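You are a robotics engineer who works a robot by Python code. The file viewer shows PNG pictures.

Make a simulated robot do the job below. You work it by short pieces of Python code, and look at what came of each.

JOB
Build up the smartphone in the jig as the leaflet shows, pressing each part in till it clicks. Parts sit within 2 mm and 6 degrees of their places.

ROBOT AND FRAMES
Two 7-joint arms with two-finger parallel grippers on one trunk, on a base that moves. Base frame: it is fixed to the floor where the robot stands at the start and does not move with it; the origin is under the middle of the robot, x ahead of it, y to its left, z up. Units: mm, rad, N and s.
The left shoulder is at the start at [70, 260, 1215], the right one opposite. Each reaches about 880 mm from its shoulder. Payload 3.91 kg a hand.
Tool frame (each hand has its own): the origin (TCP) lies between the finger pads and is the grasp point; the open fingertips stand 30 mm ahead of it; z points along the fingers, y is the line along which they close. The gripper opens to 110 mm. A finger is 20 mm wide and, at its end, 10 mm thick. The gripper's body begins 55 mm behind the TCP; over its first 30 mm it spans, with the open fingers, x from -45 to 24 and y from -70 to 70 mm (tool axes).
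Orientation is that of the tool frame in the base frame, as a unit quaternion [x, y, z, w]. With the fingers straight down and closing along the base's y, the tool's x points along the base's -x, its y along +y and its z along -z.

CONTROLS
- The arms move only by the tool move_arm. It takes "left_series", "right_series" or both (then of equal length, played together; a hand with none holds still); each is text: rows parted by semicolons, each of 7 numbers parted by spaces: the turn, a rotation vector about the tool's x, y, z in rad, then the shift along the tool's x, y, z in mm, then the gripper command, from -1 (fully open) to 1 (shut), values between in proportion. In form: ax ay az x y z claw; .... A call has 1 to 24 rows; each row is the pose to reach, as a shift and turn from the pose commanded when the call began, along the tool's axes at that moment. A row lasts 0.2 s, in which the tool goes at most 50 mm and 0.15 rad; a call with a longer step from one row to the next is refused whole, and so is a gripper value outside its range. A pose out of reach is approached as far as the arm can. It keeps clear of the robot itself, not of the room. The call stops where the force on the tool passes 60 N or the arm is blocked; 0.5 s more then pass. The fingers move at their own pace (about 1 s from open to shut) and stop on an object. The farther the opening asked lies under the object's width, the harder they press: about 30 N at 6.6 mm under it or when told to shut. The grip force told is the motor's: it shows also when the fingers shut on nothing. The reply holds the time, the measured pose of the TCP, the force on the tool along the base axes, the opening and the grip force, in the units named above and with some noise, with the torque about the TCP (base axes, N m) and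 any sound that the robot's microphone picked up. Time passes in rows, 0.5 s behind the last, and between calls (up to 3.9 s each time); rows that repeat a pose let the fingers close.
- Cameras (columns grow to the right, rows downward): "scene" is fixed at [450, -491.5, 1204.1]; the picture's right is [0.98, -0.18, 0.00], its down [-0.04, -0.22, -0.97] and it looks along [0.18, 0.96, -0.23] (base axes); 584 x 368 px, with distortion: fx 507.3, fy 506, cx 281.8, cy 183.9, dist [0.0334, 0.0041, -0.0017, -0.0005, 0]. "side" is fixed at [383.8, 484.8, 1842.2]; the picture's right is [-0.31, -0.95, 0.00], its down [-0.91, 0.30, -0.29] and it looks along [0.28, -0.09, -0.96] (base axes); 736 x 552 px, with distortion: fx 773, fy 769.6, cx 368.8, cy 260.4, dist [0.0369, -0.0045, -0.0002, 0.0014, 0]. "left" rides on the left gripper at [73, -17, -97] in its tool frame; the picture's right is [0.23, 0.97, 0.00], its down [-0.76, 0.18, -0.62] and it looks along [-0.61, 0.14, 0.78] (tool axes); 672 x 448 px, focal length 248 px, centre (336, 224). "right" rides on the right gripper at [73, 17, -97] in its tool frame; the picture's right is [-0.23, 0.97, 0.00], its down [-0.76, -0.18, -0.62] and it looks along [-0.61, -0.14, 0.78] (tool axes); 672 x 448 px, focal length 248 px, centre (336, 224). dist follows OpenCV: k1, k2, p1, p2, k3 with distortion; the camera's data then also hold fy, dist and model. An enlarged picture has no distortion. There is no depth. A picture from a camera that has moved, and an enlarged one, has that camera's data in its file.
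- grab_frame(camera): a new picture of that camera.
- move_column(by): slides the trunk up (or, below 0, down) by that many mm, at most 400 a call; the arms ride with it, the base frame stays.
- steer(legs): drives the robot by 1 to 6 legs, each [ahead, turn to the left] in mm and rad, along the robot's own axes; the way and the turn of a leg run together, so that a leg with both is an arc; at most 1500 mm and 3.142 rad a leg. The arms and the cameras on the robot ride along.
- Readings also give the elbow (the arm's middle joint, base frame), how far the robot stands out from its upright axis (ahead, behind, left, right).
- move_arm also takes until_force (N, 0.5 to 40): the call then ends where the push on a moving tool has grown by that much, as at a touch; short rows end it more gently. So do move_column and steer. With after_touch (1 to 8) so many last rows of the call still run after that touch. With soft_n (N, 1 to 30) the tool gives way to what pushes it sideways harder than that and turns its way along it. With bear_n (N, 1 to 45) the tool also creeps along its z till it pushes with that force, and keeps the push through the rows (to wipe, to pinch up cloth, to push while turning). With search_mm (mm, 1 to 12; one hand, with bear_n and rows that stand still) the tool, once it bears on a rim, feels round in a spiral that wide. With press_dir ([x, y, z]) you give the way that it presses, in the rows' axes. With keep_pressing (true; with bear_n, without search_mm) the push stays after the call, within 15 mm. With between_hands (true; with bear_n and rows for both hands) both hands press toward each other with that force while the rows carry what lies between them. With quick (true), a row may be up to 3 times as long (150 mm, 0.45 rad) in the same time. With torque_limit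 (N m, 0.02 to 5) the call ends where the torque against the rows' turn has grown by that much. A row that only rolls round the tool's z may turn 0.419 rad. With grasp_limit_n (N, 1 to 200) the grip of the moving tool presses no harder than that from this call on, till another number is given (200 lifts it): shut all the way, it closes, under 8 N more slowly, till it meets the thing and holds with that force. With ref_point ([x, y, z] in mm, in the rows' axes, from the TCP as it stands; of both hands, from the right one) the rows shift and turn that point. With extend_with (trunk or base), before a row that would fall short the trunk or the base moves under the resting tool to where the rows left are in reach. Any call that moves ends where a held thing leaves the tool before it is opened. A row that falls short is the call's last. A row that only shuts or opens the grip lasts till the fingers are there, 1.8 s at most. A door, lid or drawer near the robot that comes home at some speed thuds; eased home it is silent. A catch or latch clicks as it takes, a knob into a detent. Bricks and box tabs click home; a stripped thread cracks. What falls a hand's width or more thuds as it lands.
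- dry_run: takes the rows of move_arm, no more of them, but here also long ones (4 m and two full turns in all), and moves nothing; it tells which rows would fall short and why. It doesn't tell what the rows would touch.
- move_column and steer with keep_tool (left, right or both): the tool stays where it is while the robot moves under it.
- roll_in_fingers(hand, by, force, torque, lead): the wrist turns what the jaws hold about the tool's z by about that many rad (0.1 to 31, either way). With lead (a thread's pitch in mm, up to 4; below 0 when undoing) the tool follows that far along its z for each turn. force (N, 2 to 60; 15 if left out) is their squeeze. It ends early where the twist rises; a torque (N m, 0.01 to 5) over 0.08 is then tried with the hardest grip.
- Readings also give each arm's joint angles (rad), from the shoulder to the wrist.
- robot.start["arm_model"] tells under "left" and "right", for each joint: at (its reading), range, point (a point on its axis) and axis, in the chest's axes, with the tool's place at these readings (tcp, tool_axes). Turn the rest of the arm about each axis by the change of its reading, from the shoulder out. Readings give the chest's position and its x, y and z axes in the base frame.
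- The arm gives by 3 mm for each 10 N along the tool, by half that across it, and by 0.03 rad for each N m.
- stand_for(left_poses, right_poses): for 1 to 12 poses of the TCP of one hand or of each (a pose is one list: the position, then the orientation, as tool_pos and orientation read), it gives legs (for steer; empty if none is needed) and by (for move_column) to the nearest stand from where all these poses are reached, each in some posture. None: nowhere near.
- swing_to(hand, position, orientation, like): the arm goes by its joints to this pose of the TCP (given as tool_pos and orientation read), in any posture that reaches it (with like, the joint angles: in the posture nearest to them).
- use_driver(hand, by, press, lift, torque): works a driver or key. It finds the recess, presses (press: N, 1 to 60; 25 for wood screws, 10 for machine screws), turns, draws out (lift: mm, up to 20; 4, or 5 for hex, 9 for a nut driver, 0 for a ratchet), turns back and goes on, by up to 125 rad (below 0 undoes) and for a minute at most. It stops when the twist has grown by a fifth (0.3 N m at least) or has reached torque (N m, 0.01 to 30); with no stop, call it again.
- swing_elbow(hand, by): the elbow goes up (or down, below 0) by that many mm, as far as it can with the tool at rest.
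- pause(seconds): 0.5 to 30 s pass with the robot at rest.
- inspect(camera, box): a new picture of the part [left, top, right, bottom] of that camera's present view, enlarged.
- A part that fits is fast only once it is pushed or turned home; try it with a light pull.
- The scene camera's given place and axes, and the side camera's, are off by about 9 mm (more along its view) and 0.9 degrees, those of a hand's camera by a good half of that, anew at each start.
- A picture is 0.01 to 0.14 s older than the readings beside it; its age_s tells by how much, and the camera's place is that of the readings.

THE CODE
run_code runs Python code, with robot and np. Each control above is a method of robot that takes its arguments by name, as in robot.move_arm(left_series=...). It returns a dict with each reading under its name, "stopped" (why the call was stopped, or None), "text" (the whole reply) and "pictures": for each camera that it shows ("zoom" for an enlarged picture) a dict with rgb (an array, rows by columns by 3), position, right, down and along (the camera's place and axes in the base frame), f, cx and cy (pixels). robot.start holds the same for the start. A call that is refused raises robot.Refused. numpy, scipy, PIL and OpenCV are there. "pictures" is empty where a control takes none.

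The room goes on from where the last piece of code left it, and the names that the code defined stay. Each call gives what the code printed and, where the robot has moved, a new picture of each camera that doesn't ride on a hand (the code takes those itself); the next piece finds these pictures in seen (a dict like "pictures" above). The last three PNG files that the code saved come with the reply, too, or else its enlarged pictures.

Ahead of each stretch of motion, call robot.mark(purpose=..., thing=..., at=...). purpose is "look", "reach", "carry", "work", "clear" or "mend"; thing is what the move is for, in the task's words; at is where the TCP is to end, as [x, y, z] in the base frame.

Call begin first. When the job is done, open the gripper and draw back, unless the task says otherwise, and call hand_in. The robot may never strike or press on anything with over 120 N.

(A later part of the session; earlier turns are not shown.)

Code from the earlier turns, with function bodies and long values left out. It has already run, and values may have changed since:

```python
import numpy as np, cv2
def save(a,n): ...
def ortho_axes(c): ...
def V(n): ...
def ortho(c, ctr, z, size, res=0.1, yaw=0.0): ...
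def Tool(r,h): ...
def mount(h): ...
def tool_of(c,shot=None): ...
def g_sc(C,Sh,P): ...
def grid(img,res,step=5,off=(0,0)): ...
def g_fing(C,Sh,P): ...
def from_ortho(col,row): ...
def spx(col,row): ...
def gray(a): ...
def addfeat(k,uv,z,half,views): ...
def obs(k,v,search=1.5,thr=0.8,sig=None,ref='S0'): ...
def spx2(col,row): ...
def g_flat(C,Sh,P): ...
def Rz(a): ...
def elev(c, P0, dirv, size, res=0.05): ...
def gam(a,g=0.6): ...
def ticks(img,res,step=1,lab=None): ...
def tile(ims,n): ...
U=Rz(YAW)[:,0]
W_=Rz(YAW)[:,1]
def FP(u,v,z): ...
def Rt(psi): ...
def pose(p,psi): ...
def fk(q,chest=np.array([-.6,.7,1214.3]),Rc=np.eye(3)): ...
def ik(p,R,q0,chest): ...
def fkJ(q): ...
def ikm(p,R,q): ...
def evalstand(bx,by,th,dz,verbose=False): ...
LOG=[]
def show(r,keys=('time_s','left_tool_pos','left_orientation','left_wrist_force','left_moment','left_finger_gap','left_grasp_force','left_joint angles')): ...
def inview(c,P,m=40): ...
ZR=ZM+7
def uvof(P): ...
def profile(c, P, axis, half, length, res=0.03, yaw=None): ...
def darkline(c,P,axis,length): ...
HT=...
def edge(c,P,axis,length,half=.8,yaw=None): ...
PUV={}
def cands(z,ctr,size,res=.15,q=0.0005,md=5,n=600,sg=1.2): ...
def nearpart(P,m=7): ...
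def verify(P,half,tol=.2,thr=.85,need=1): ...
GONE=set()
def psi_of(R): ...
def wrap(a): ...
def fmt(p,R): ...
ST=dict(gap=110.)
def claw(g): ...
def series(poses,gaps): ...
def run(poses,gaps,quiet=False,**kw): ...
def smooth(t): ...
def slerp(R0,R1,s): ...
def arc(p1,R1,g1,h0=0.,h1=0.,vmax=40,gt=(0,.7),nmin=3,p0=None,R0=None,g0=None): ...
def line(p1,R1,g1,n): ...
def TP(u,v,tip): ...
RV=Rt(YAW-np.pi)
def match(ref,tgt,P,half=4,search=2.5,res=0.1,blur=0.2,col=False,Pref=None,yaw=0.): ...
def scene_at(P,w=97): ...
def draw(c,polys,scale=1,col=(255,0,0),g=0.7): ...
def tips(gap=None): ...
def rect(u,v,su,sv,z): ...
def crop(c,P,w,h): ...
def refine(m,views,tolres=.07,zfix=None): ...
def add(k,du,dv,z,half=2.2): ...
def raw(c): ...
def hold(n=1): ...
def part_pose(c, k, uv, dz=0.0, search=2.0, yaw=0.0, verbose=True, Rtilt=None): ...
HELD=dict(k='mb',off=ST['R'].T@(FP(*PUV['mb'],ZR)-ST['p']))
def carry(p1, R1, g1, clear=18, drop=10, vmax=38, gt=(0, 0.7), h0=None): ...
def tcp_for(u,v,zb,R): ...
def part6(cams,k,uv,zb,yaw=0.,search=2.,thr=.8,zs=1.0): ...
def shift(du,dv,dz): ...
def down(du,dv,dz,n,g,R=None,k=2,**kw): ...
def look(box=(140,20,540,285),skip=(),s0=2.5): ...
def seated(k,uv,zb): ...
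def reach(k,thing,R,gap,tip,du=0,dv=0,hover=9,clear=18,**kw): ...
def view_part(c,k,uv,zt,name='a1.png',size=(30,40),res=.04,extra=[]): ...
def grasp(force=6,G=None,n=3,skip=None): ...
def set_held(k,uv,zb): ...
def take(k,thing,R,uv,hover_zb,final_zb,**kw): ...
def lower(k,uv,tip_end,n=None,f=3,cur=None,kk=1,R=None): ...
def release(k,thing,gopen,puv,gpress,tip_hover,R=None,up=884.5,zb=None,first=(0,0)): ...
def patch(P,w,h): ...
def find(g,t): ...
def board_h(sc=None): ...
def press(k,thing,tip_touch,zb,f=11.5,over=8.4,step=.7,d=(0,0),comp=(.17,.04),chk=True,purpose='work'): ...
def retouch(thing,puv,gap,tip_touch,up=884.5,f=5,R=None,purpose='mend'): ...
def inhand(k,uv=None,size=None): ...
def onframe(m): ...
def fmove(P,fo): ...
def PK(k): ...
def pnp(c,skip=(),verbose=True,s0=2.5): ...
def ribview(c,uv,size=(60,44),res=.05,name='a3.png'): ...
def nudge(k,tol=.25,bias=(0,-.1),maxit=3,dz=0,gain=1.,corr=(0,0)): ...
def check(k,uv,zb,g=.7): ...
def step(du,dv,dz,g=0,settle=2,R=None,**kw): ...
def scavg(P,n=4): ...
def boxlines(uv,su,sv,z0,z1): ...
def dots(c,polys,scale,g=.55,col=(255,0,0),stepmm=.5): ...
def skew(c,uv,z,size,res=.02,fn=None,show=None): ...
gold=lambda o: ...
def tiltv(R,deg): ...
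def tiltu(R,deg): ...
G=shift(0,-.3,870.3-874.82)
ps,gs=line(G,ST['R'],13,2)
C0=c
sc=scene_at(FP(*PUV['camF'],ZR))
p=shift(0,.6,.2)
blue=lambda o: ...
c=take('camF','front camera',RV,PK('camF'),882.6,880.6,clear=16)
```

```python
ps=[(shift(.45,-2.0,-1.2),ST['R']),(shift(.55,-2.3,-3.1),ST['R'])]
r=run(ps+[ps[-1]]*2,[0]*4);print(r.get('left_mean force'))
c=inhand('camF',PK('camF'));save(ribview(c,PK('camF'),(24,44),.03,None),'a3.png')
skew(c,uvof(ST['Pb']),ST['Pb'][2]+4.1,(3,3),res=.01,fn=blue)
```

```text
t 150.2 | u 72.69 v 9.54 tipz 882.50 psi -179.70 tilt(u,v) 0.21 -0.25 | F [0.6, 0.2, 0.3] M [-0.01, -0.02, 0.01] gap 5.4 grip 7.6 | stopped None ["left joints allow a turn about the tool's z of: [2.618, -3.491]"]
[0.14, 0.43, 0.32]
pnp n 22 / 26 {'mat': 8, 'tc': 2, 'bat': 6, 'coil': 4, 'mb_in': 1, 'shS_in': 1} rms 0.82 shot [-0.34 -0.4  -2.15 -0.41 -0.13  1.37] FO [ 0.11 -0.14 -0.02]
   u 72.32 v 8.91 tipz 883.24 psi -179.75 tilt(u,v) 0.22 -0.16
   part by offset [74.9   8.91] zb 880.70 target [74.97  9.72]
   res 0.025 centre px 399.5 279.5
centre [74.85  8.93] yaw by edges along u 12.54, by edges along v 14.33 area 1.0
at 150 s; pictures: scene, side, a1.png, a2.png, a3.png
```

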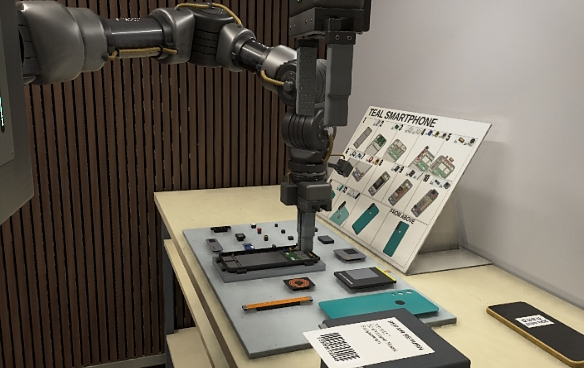

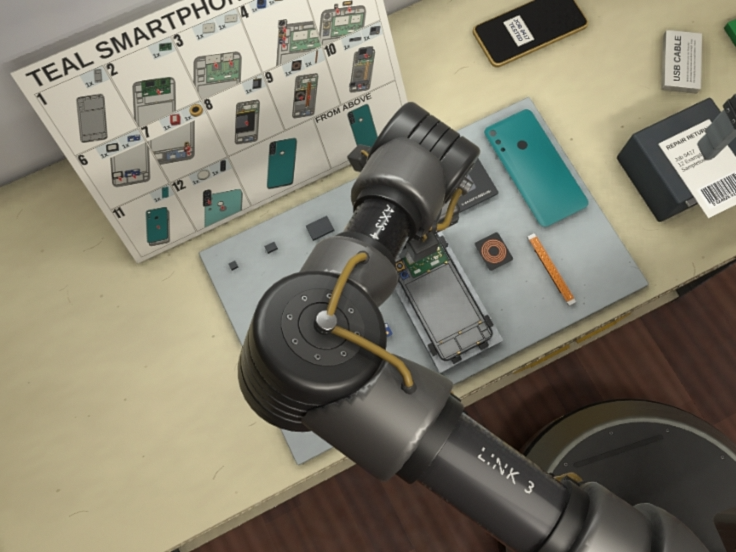

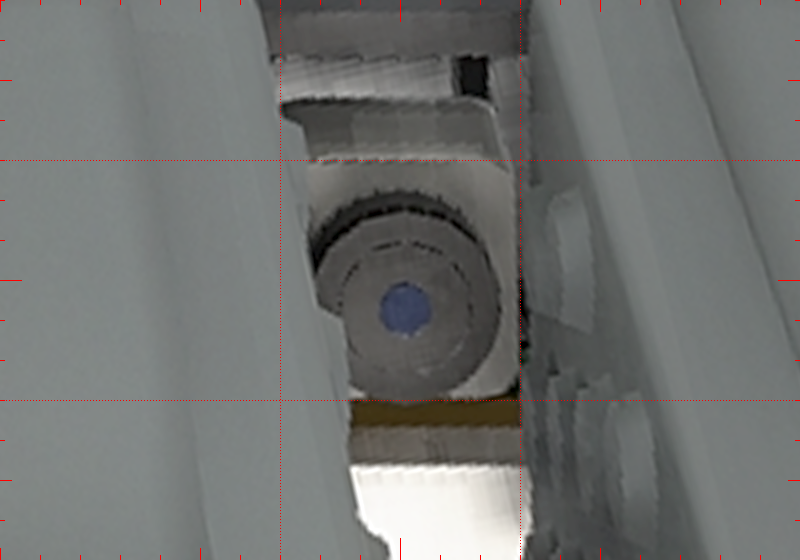

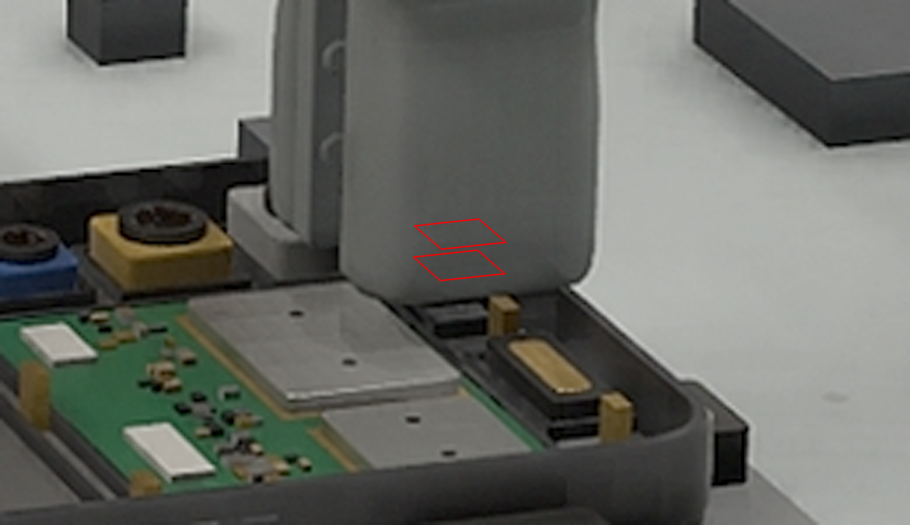

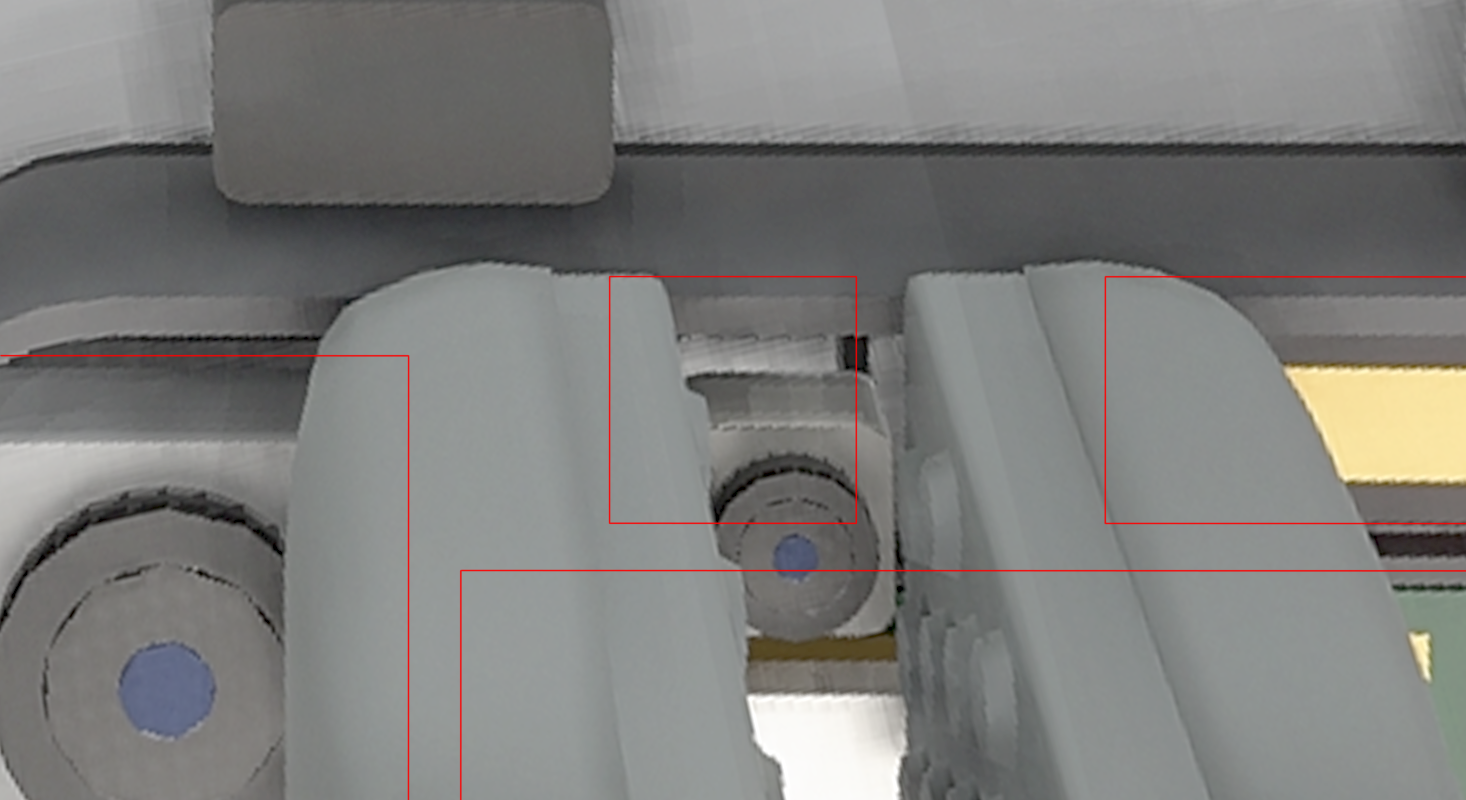

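```python
def fine(k,du,dv,dz=0,lens=None,size=(24,44),settle=2):
    r=step(du,dv,dz,settle=settle);print(r.get('left_mean force'),r['left_joint angles'])
    c=inhand(k,PK(k));save(ribview(c,PK(k),size,.03,None),'a3.png');return c
c=fine('camF',.2,.65)
skew(c,uvof(ST['Pb']),ST['Pb'][2]+4.1,(3,3),res=.01,fn=blue)
```

```text
t 150.8 | u 73.95 v 12.38 tipz 880.60 psi -179.70 tilt(u,v) 0.21 -0.25 | F [0.6, -1.5, 0.2] M [-0.03, -0.03, 0.01] gap 5.4 grip 7.7 | stopped None ["left joints allow a turn about the tool's z of: [2.618, -3.491]"]
[-0.25, 0.26, 0.28] [1.765, 0.747, -2.059, 1.696, -1.196, 0.096, -0.476]
pnp n 22 / 25 {'mat': 8, 'tc': 2, 'bat': 6, 'coil': 4, 'mb_in': 1, 'shS_in': 1} rms 0.81 shot [ 1.55  0.19 -0.8  -1.14 -0.05  2.84] FO [ 0.11 -0.14 -0.02]
   u 72.84 v 9.93 tipz 882.98 psi -179.77 tilt(u,v) 0.16 -0.17
   part by offset [75.4   9.92] zb 880.44 target [74.97  9.72]
   res 0.025 centre px 399.5 279.5
centre [75.35  9.95] yaw by edges along u 11.12, by edges along v 12.72 area 1.0
at 151 s; pictures: scene, side, a1.png, a2.png, a3.png
```

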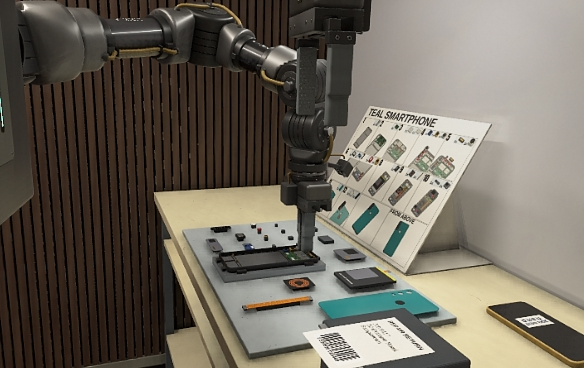

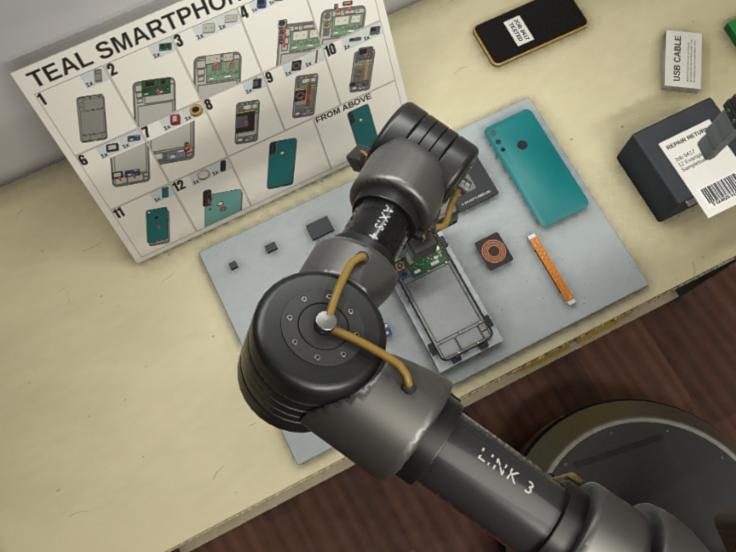

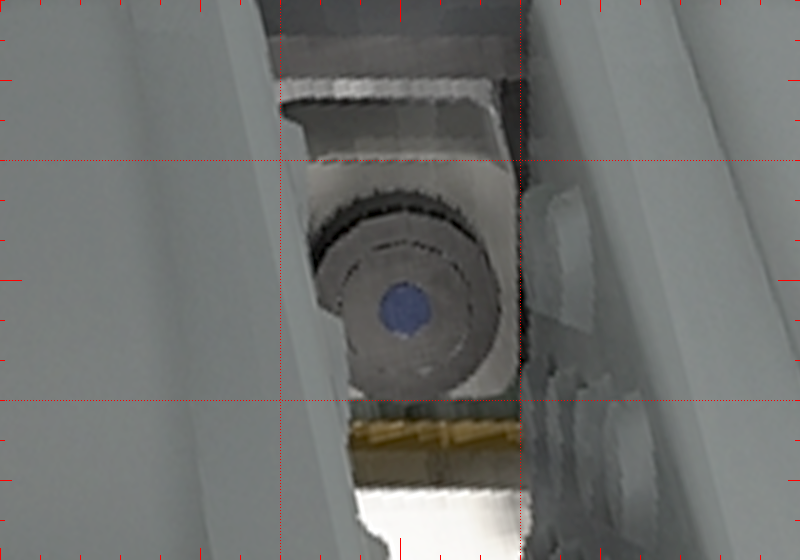

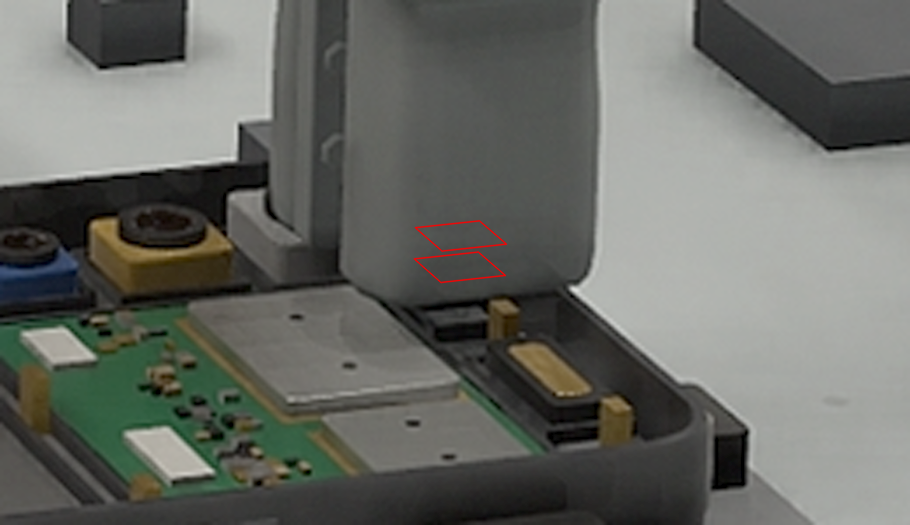

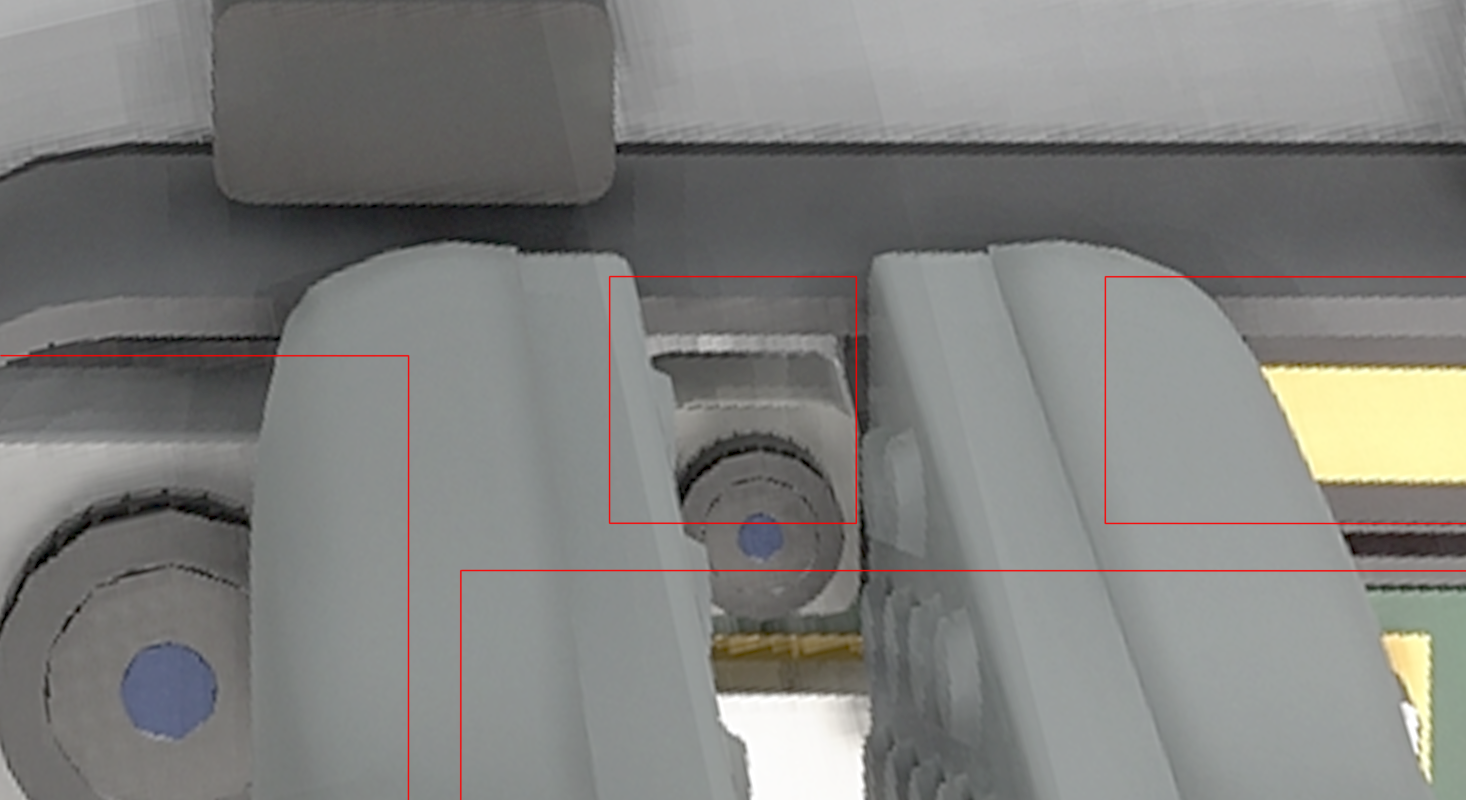

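```python
c=fine('camF',-.2,-.12)
skew(c,uvof(ST['Pb']),ST['Pb'][2]+4.1,(3,3),res=.01,fn=blue)
```

```text
t 151.5 | u 73.29 v 10.76 tipz 881.20 psi -179.70 tilt(u,v) 0.22 -0.13 | F [-0.1, 0.8, 1.6] M [0.05, 0.0, 0.03] gap 5.4 grip 7.9 | stopped None ["left joints allow a turn about the tool's z of: [2.618, -3.491]"]
[-0.27, 0.76, 0.53] [1.765, 0.745, -2.059, 1.698, -1.197, 0.094, -0.473]
pnp n 22 / 25 {'mat': 8, 'tc': 2, 'bat': 6, 'coil': 4, 'mb_in': 1, 'shS_in': 1} rms 0.81 shot [ 0.31  0.83 -0.64 -0.08 -1.02  2.15] FO [ 0.11 -0.14 -0.02]
   u 72.68 v 9.35 tipz 882.96 psi -179.72 tilt(u,v) 0.25 -0.11
   part by offset [75.29  9.38] zb 880.42 target [74.97  9.72]
   res 0.025 centre px 399.5 279.5
centre [75.22  9.38] yaw by edges along u 8.97, by edges along v 10.10 area 1.0
at 152 s; pictures: scene, side, a1.png, a2.png, a3.png
```

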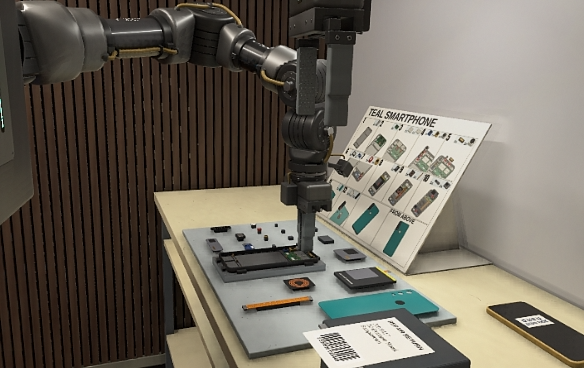

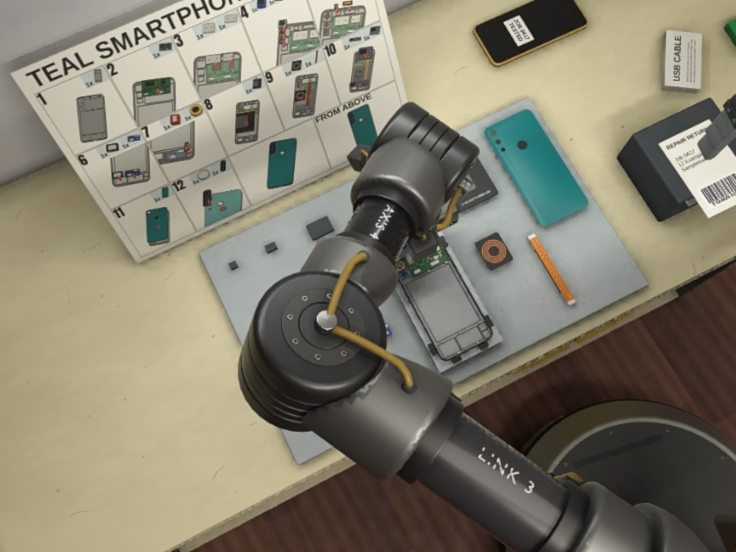

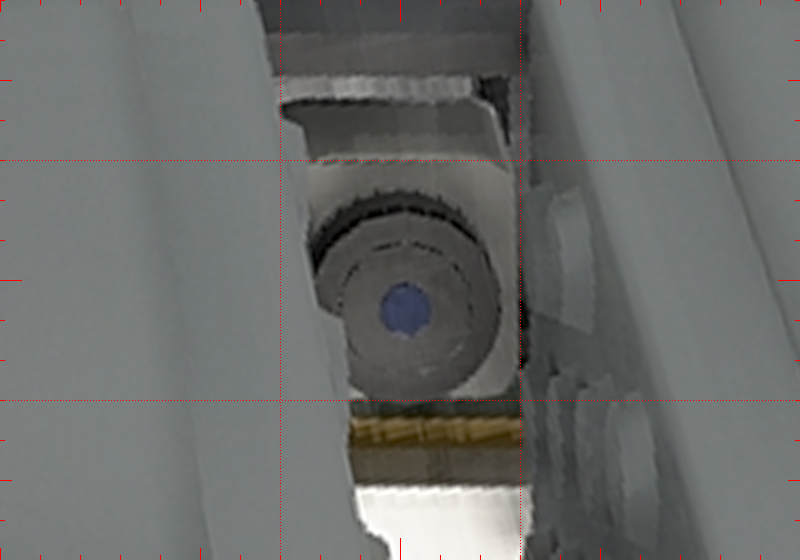

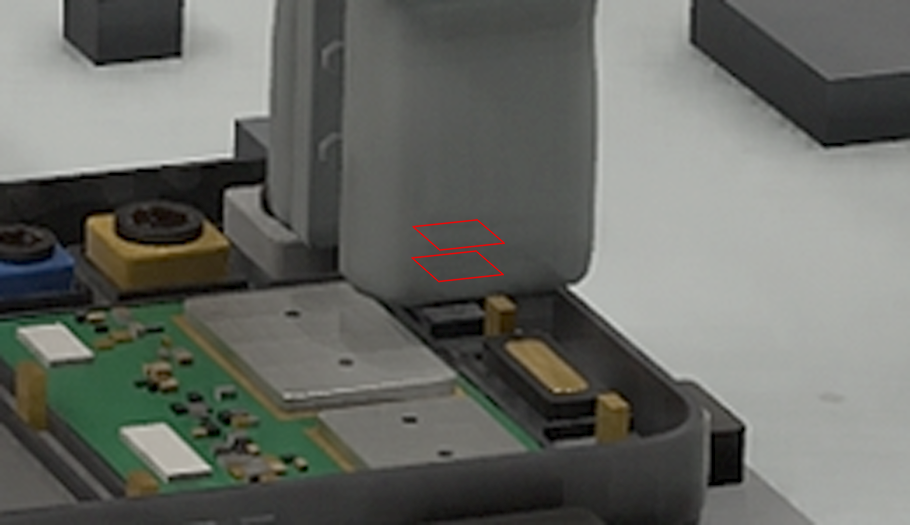

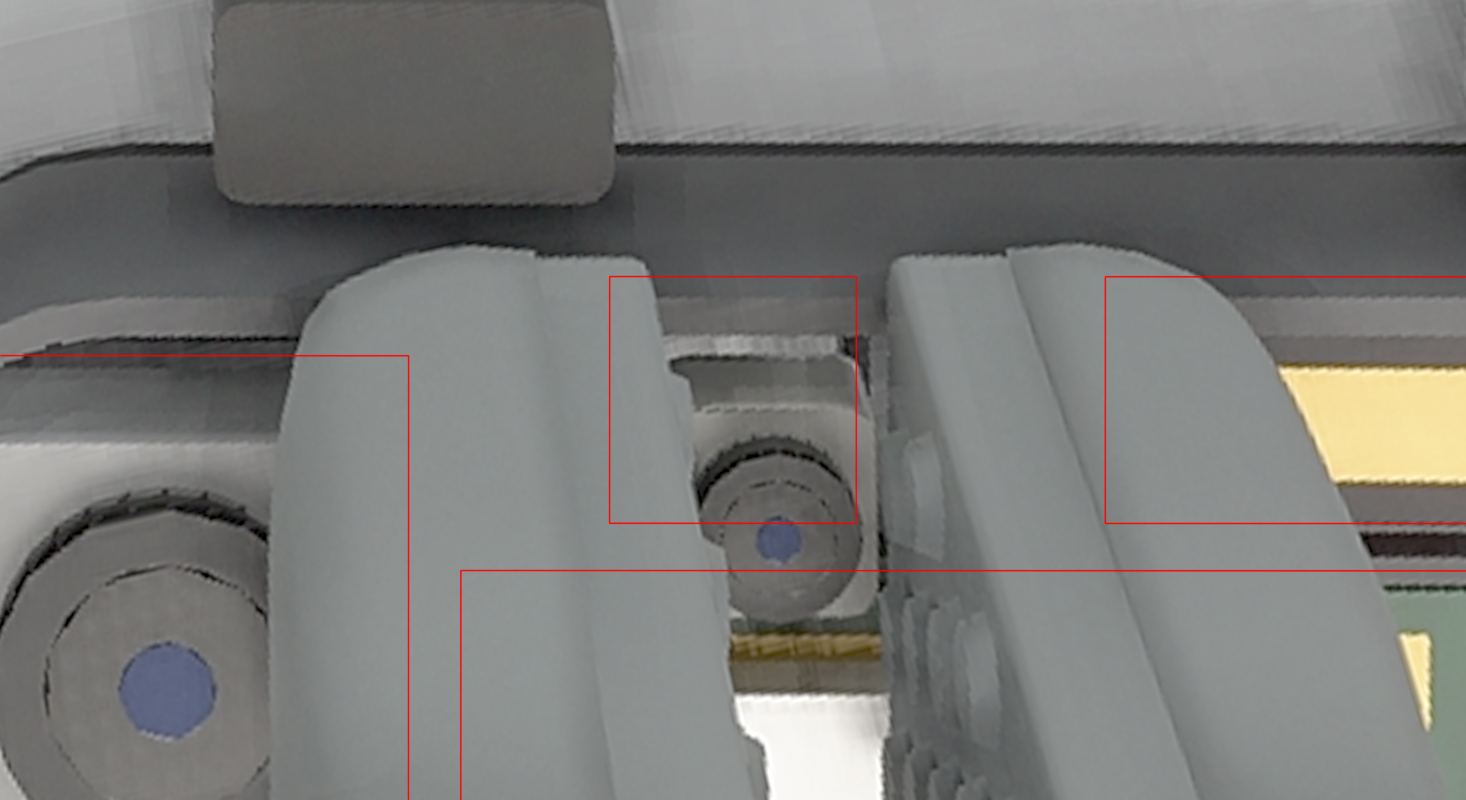

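```python
c=fine('camF',-.12,.12)
skew(c,uvof(ST['Pb']),ST['Pb'][2]+4.1,(3,3),res=.01,fn=blue)
```

```text
t 152.2 | u 73.17 v 10.68 tipz 881.20 psi -179.70 tilt(u,v) 0.21 -0.25 | F [0.0, 0.5, 0.5] M [0.04, -0.02, -0.01] gap 5.4 grip 7.8 | stopped None ["left joints allow a turn about the tool's z of: [2.618, -3.491]"]
[-0.16, 0.31, 0.53] [1.765, 0.745, -2.059, 1.698, -1.197, 0.094, -0.473]
pnp n 22 / 25 {'mat': 8, 'tc': 2, 'bat': 6, 'coil': 4, 'mb_in': 1, 'shS_in': 1} rms 0.81 shot [ 0.44  1.11 -0.76 -0.03 -0.97  2.16] FO [ 0.11 -0.14 -0.02]
   u 72.66 v 9.21 tipz 882.99 psi -179.76 tilt(u,v) 0.24 -0.12
   part by offset [75.25  9.24] zb 880.45 target [74.97  9.72]
   res 0.025 centre px 399.5 279.5
centre [75.19  9.25] yaw by edges along u 9.22, by edges along v 10.47 area 1.0
at 152 s; pictures: scene, side, a1.png, a2.png, a3.png
```

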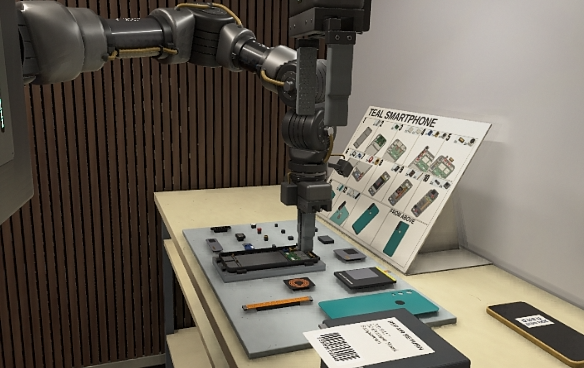

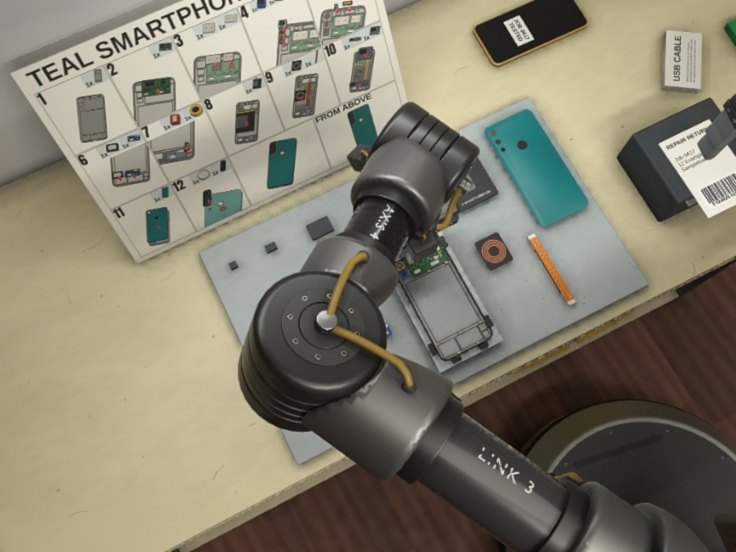

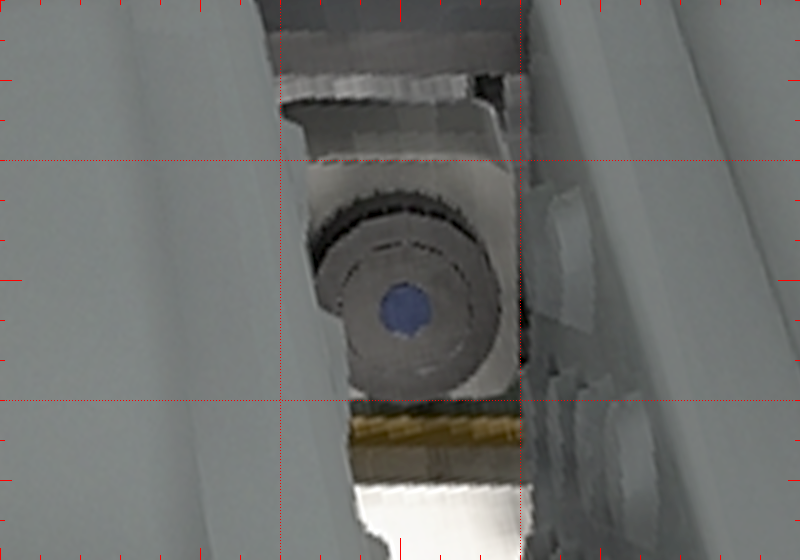

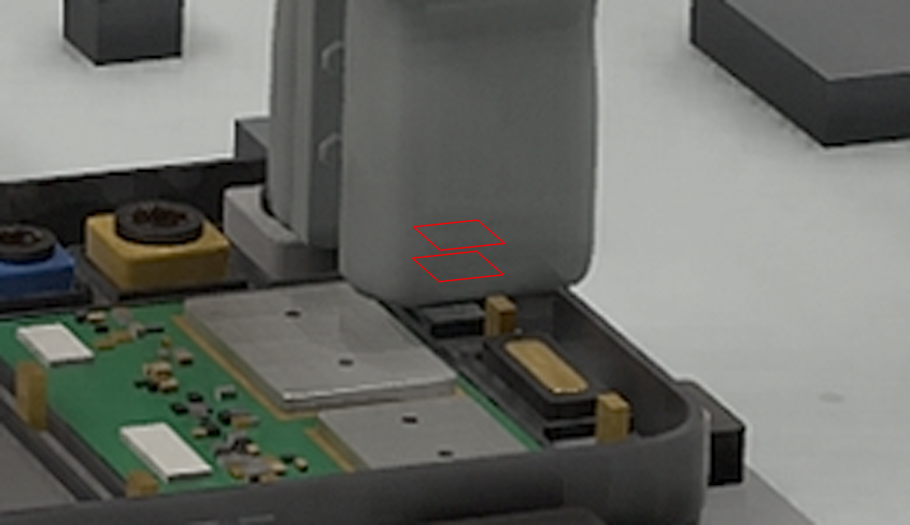

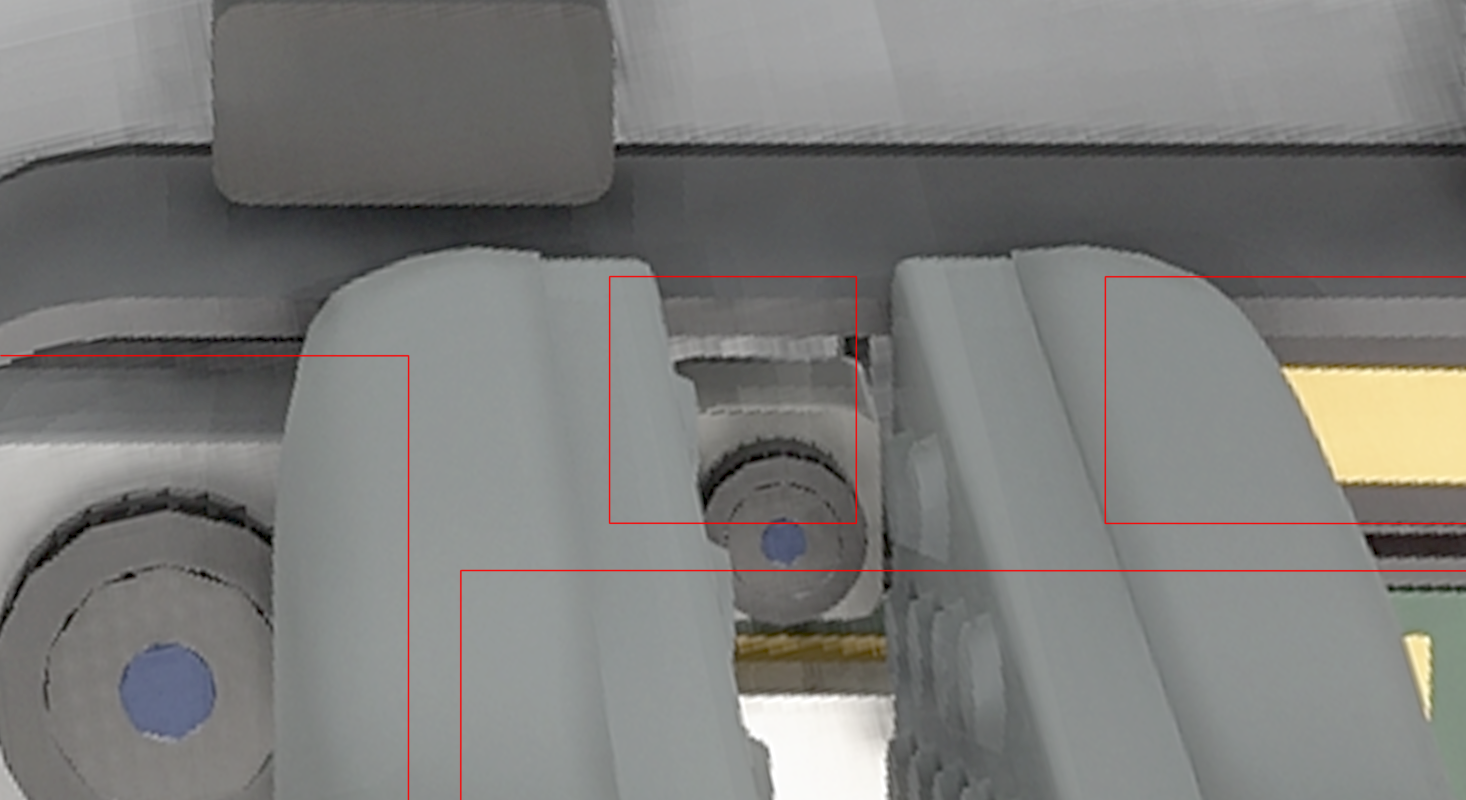

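```python
c=fine('camF',-.1,.3)
skew(c,uvof(ST['Pb']),ST['Pb'][2]+4.1,(3,3),res=.01,fn=blue)
```

```text
t 152.9 | u 72.93 v 12.34 tipz 882.00 psi -179.70 tilt(u,v) 0.21 -0.25 | F [0.4, 0.1, 0.2] M [0.04, 0.02, 0.0] gap 5.4 grip 7.1 | stopped None ["left joints allow a turn about the tool's z of: [2.618, -3.491]"]
[0.03, 0.8, 0.26] [1.766, 0.747, -2.059, 1.696, -1.197, 0.096, -0.478]
pnp n 23 / 26 {'mat': 8, 'tc': 2, 'bat': 6, 'coil': 4, 'spk': 1, 'mb_in': 1, 'shS_in': 1} rms 0.77 shot [-0.47 -0.54 -1.68  0.15  0.29  2.94] FO [ 0.11 -0.14 -0.02]
   u 73.18 v 10.31 tipz 883.71 psi -179.77 tilt(u,v) 0.15 -0.17
   part by offset [75.73 10.31] zb 881.16 target [74.97  9.72]
   res 0.025 centre px 399.5 279.5
centre [75.69 10.32] yaw by edges along u 5.87, by edges along v 7.19 area 1.0
at 153 s; pictures: scene, side, a1.png, a2.png, a3.png
```

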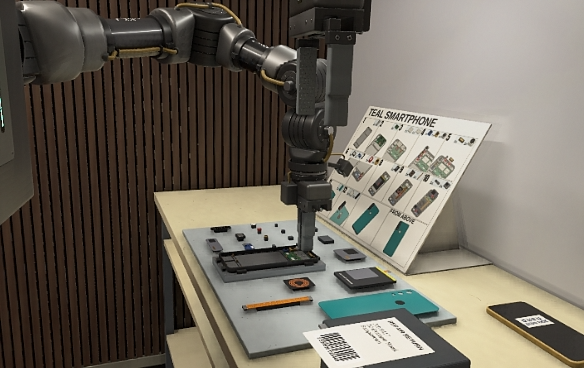

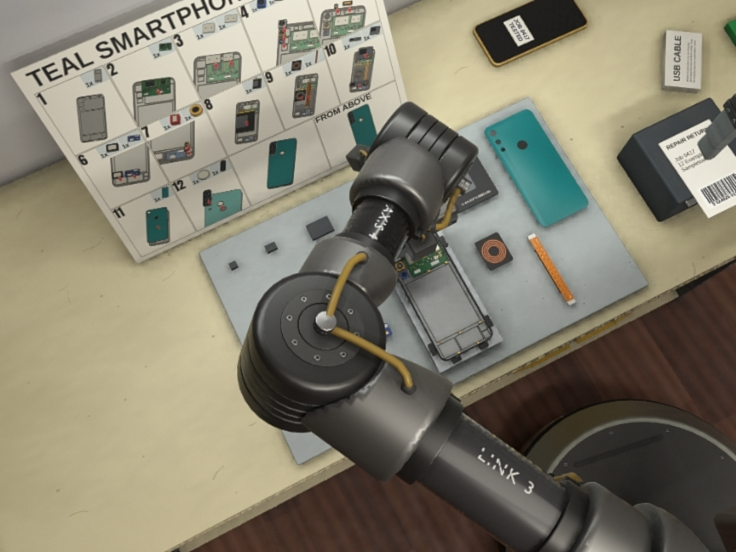

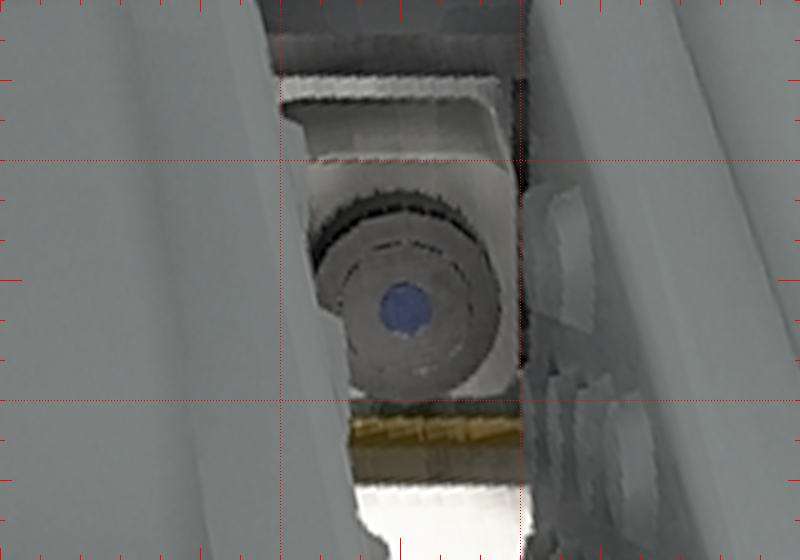

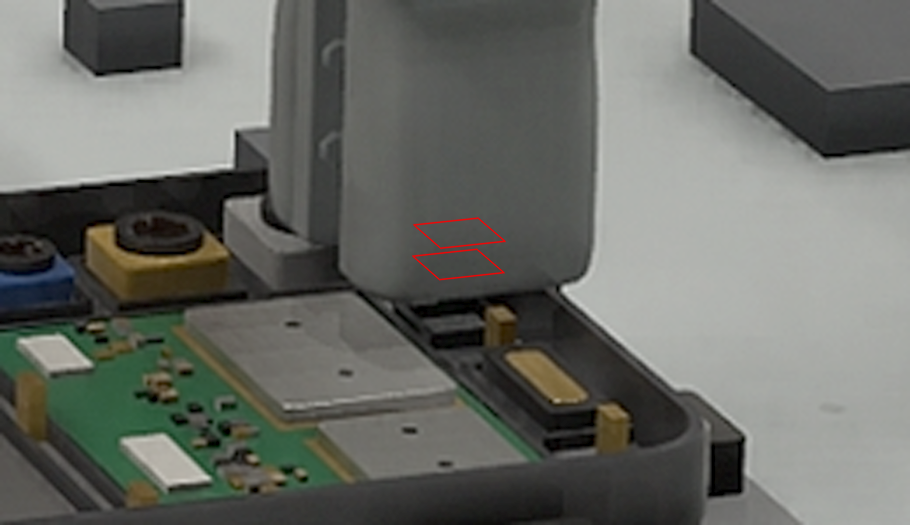

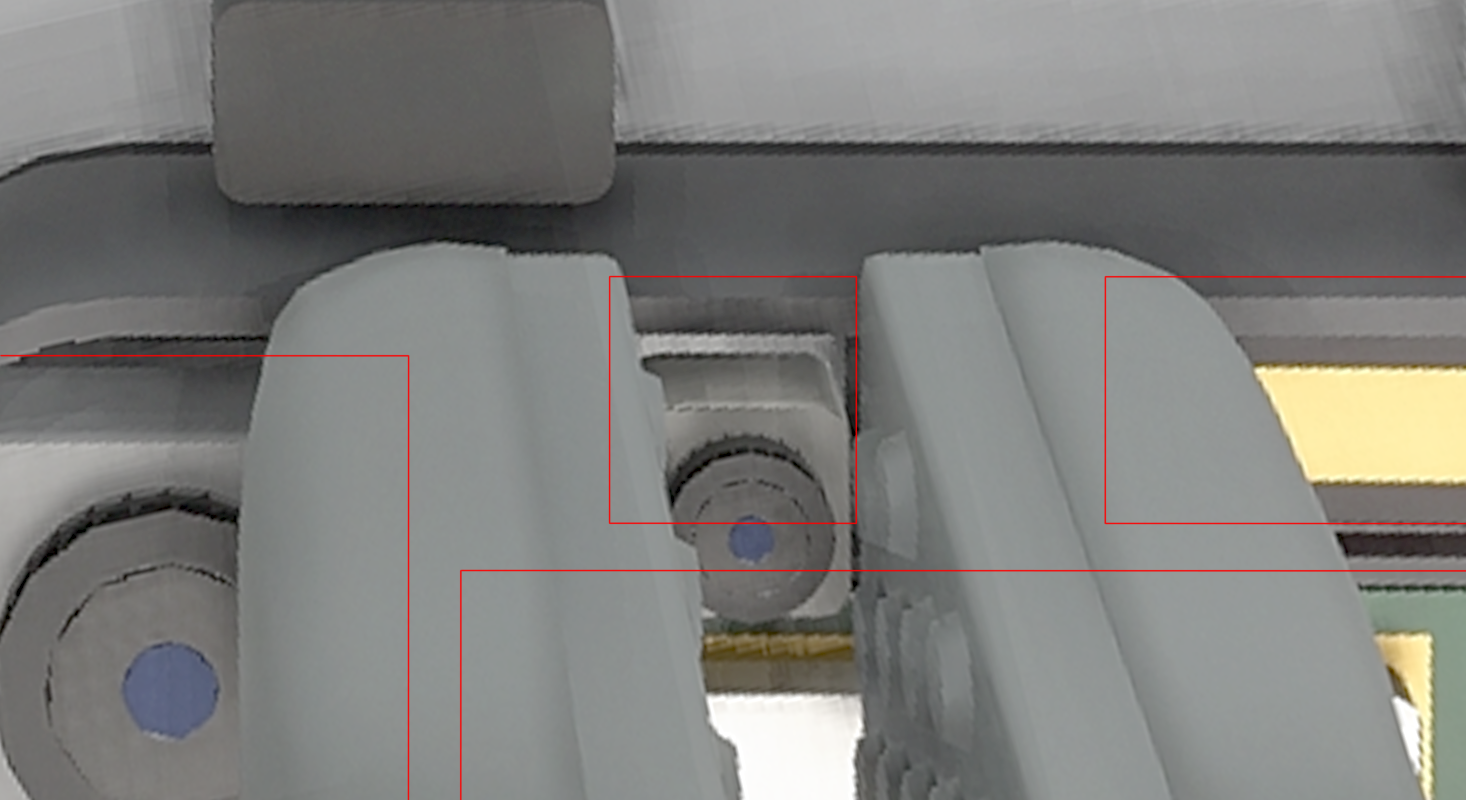

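```python
Q=np.array([r_['left_joint angles'] for r_ in LOG])
for st in (2*np.pi/4096,np.radians(.1),2*np.pi/8192,.0015,.00175,.002,2*np.pi/3600,2*np.pi/4000):
    print('%.6f'%st,np.round(np.abs(np.exp(2j*np.pi*Q/st).mean(0)),2))
sts=np.linspace(.0011,.003,200000)
sc_=np.array([np.abs(np.exp(2j*np.pi*Q[None,:,j]/sts[:,None]).mean(1)) for j in range(7)])
for j in range(7): i=sc_[j].argmax();print(j,'%.7f'%sts[i],round(sc_[j,i],2),round(2*np.pi/sts[i],1))
q=Q[-1];p_,R_,J,pt=fkJ(q);B_=np.array([U,W_,[0,0,1]])
tipJ=J[:3]+np.cross(J[3:].T/200,R_[:,2]*31).T
print('mm per 1.534 mrad at the tip (u,v,z)');print(np.round((B_@tipJ*2*np.pi/4096).T,2))
for r_ in LOG[-7:]: print(r_['time_s'],np.round(np.array(r_['left_joint angles'])/(2*np.pi/4096),1),r_['left_tool_pos'],r_['chest position'])
save(np.zeros((8,8,3),np.uint8),'a1.png')
```

```text
0.001534 [0.13 0.04 0.13 0.12 0.05 0.1  0.05]
0.001745 [0.5  0.6  0.57 0.53 0.49 0.56 0.55]
0.000767 [0.14 0.08 0.09 0.18 0.12 0.05 0.11]
0.001500 [0.09 0.16 0.11 0.1  0.1  0.1  0.09]
0.001750 [0.52 0.39 0.45 0.31 0.45 0.4  0.25]
0.002000 [0.05 0.13 0.11 0.15 0.09 0.01 0.15]
0.001745 [0.5  0.6  0.57 0.53 0.49 0.56 0.55]
0.001571 [0.07 0.19 0.12 0.09 0.1  0.06 0.12]
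0 0.0017504 0.52 3589.7
1 0.0017448 0.6 3601.1
2 0.0023429 0.58 2681.8
3 0.0023424 0.54 2682.3
4 0.0023410 0.49 2684.0
5 0.0017460 0.57 3598.6
6 0.0017453 0.55 3600.1
mm per 1.534 mrad at the tip (u,v,z)
[[ 0.51 -0.08  0.71]
 [-0.04  0.61 -0.03]
 [ 0.29 -0.52  0.38]
 [-0.45 -0.25 -0.06]
 [ 0.21 -0.4   0.  ]
 [-0.3  -0.16 -0.  ]
 [ 0.    0.    0.  ]]
146.2 [ 1170.8   656.5 -1436.8   882.7  -761.4   140.2  -690.4] [648.9, 555.5, 898.5] [136.6, 0.5, 1215.7]
149.3 [ 1146.    494.8 -1322.1  1109.5  -797.3    59.3  -314.9] [665.2, 353.8, 914.3] [136.6, 0.4, 1215.7]
150.2 [ 1150.6   485.7 -1342.3  1108.2  -779.7    61.3  -307. ] [666.5, 350.0, 912.5] [136.5, 0.6, 1216.2]
150.8 [ 1150.6   487.  -1342.3  1105.6  -779.7    62.6  -310.3] [667.3, 353.0, 910.6] [136.5, 0.5, 1216.2]
151.5 [ 1150.6   485.7 -1342.3  1106.9  -780.3    61.3  -308.3] [666.9, 351.3, 911.2] [136.5, 0.5, 1216.2]
152.2 [ 1150.6   485.7 -1342.3  1106.9  -780.3    61.3  -308.3] [666.8, 351.2, 911.2] [136.5, 0.4, 1216.2]
152.9 [ 1151.3   487.  -1342.3  1105.6  -780.3    62.6  -311.6] [666.3, 352.8, 912.0] [136.6, 0.5, 1216.2]
at 153 s; pictures: a1.png
```

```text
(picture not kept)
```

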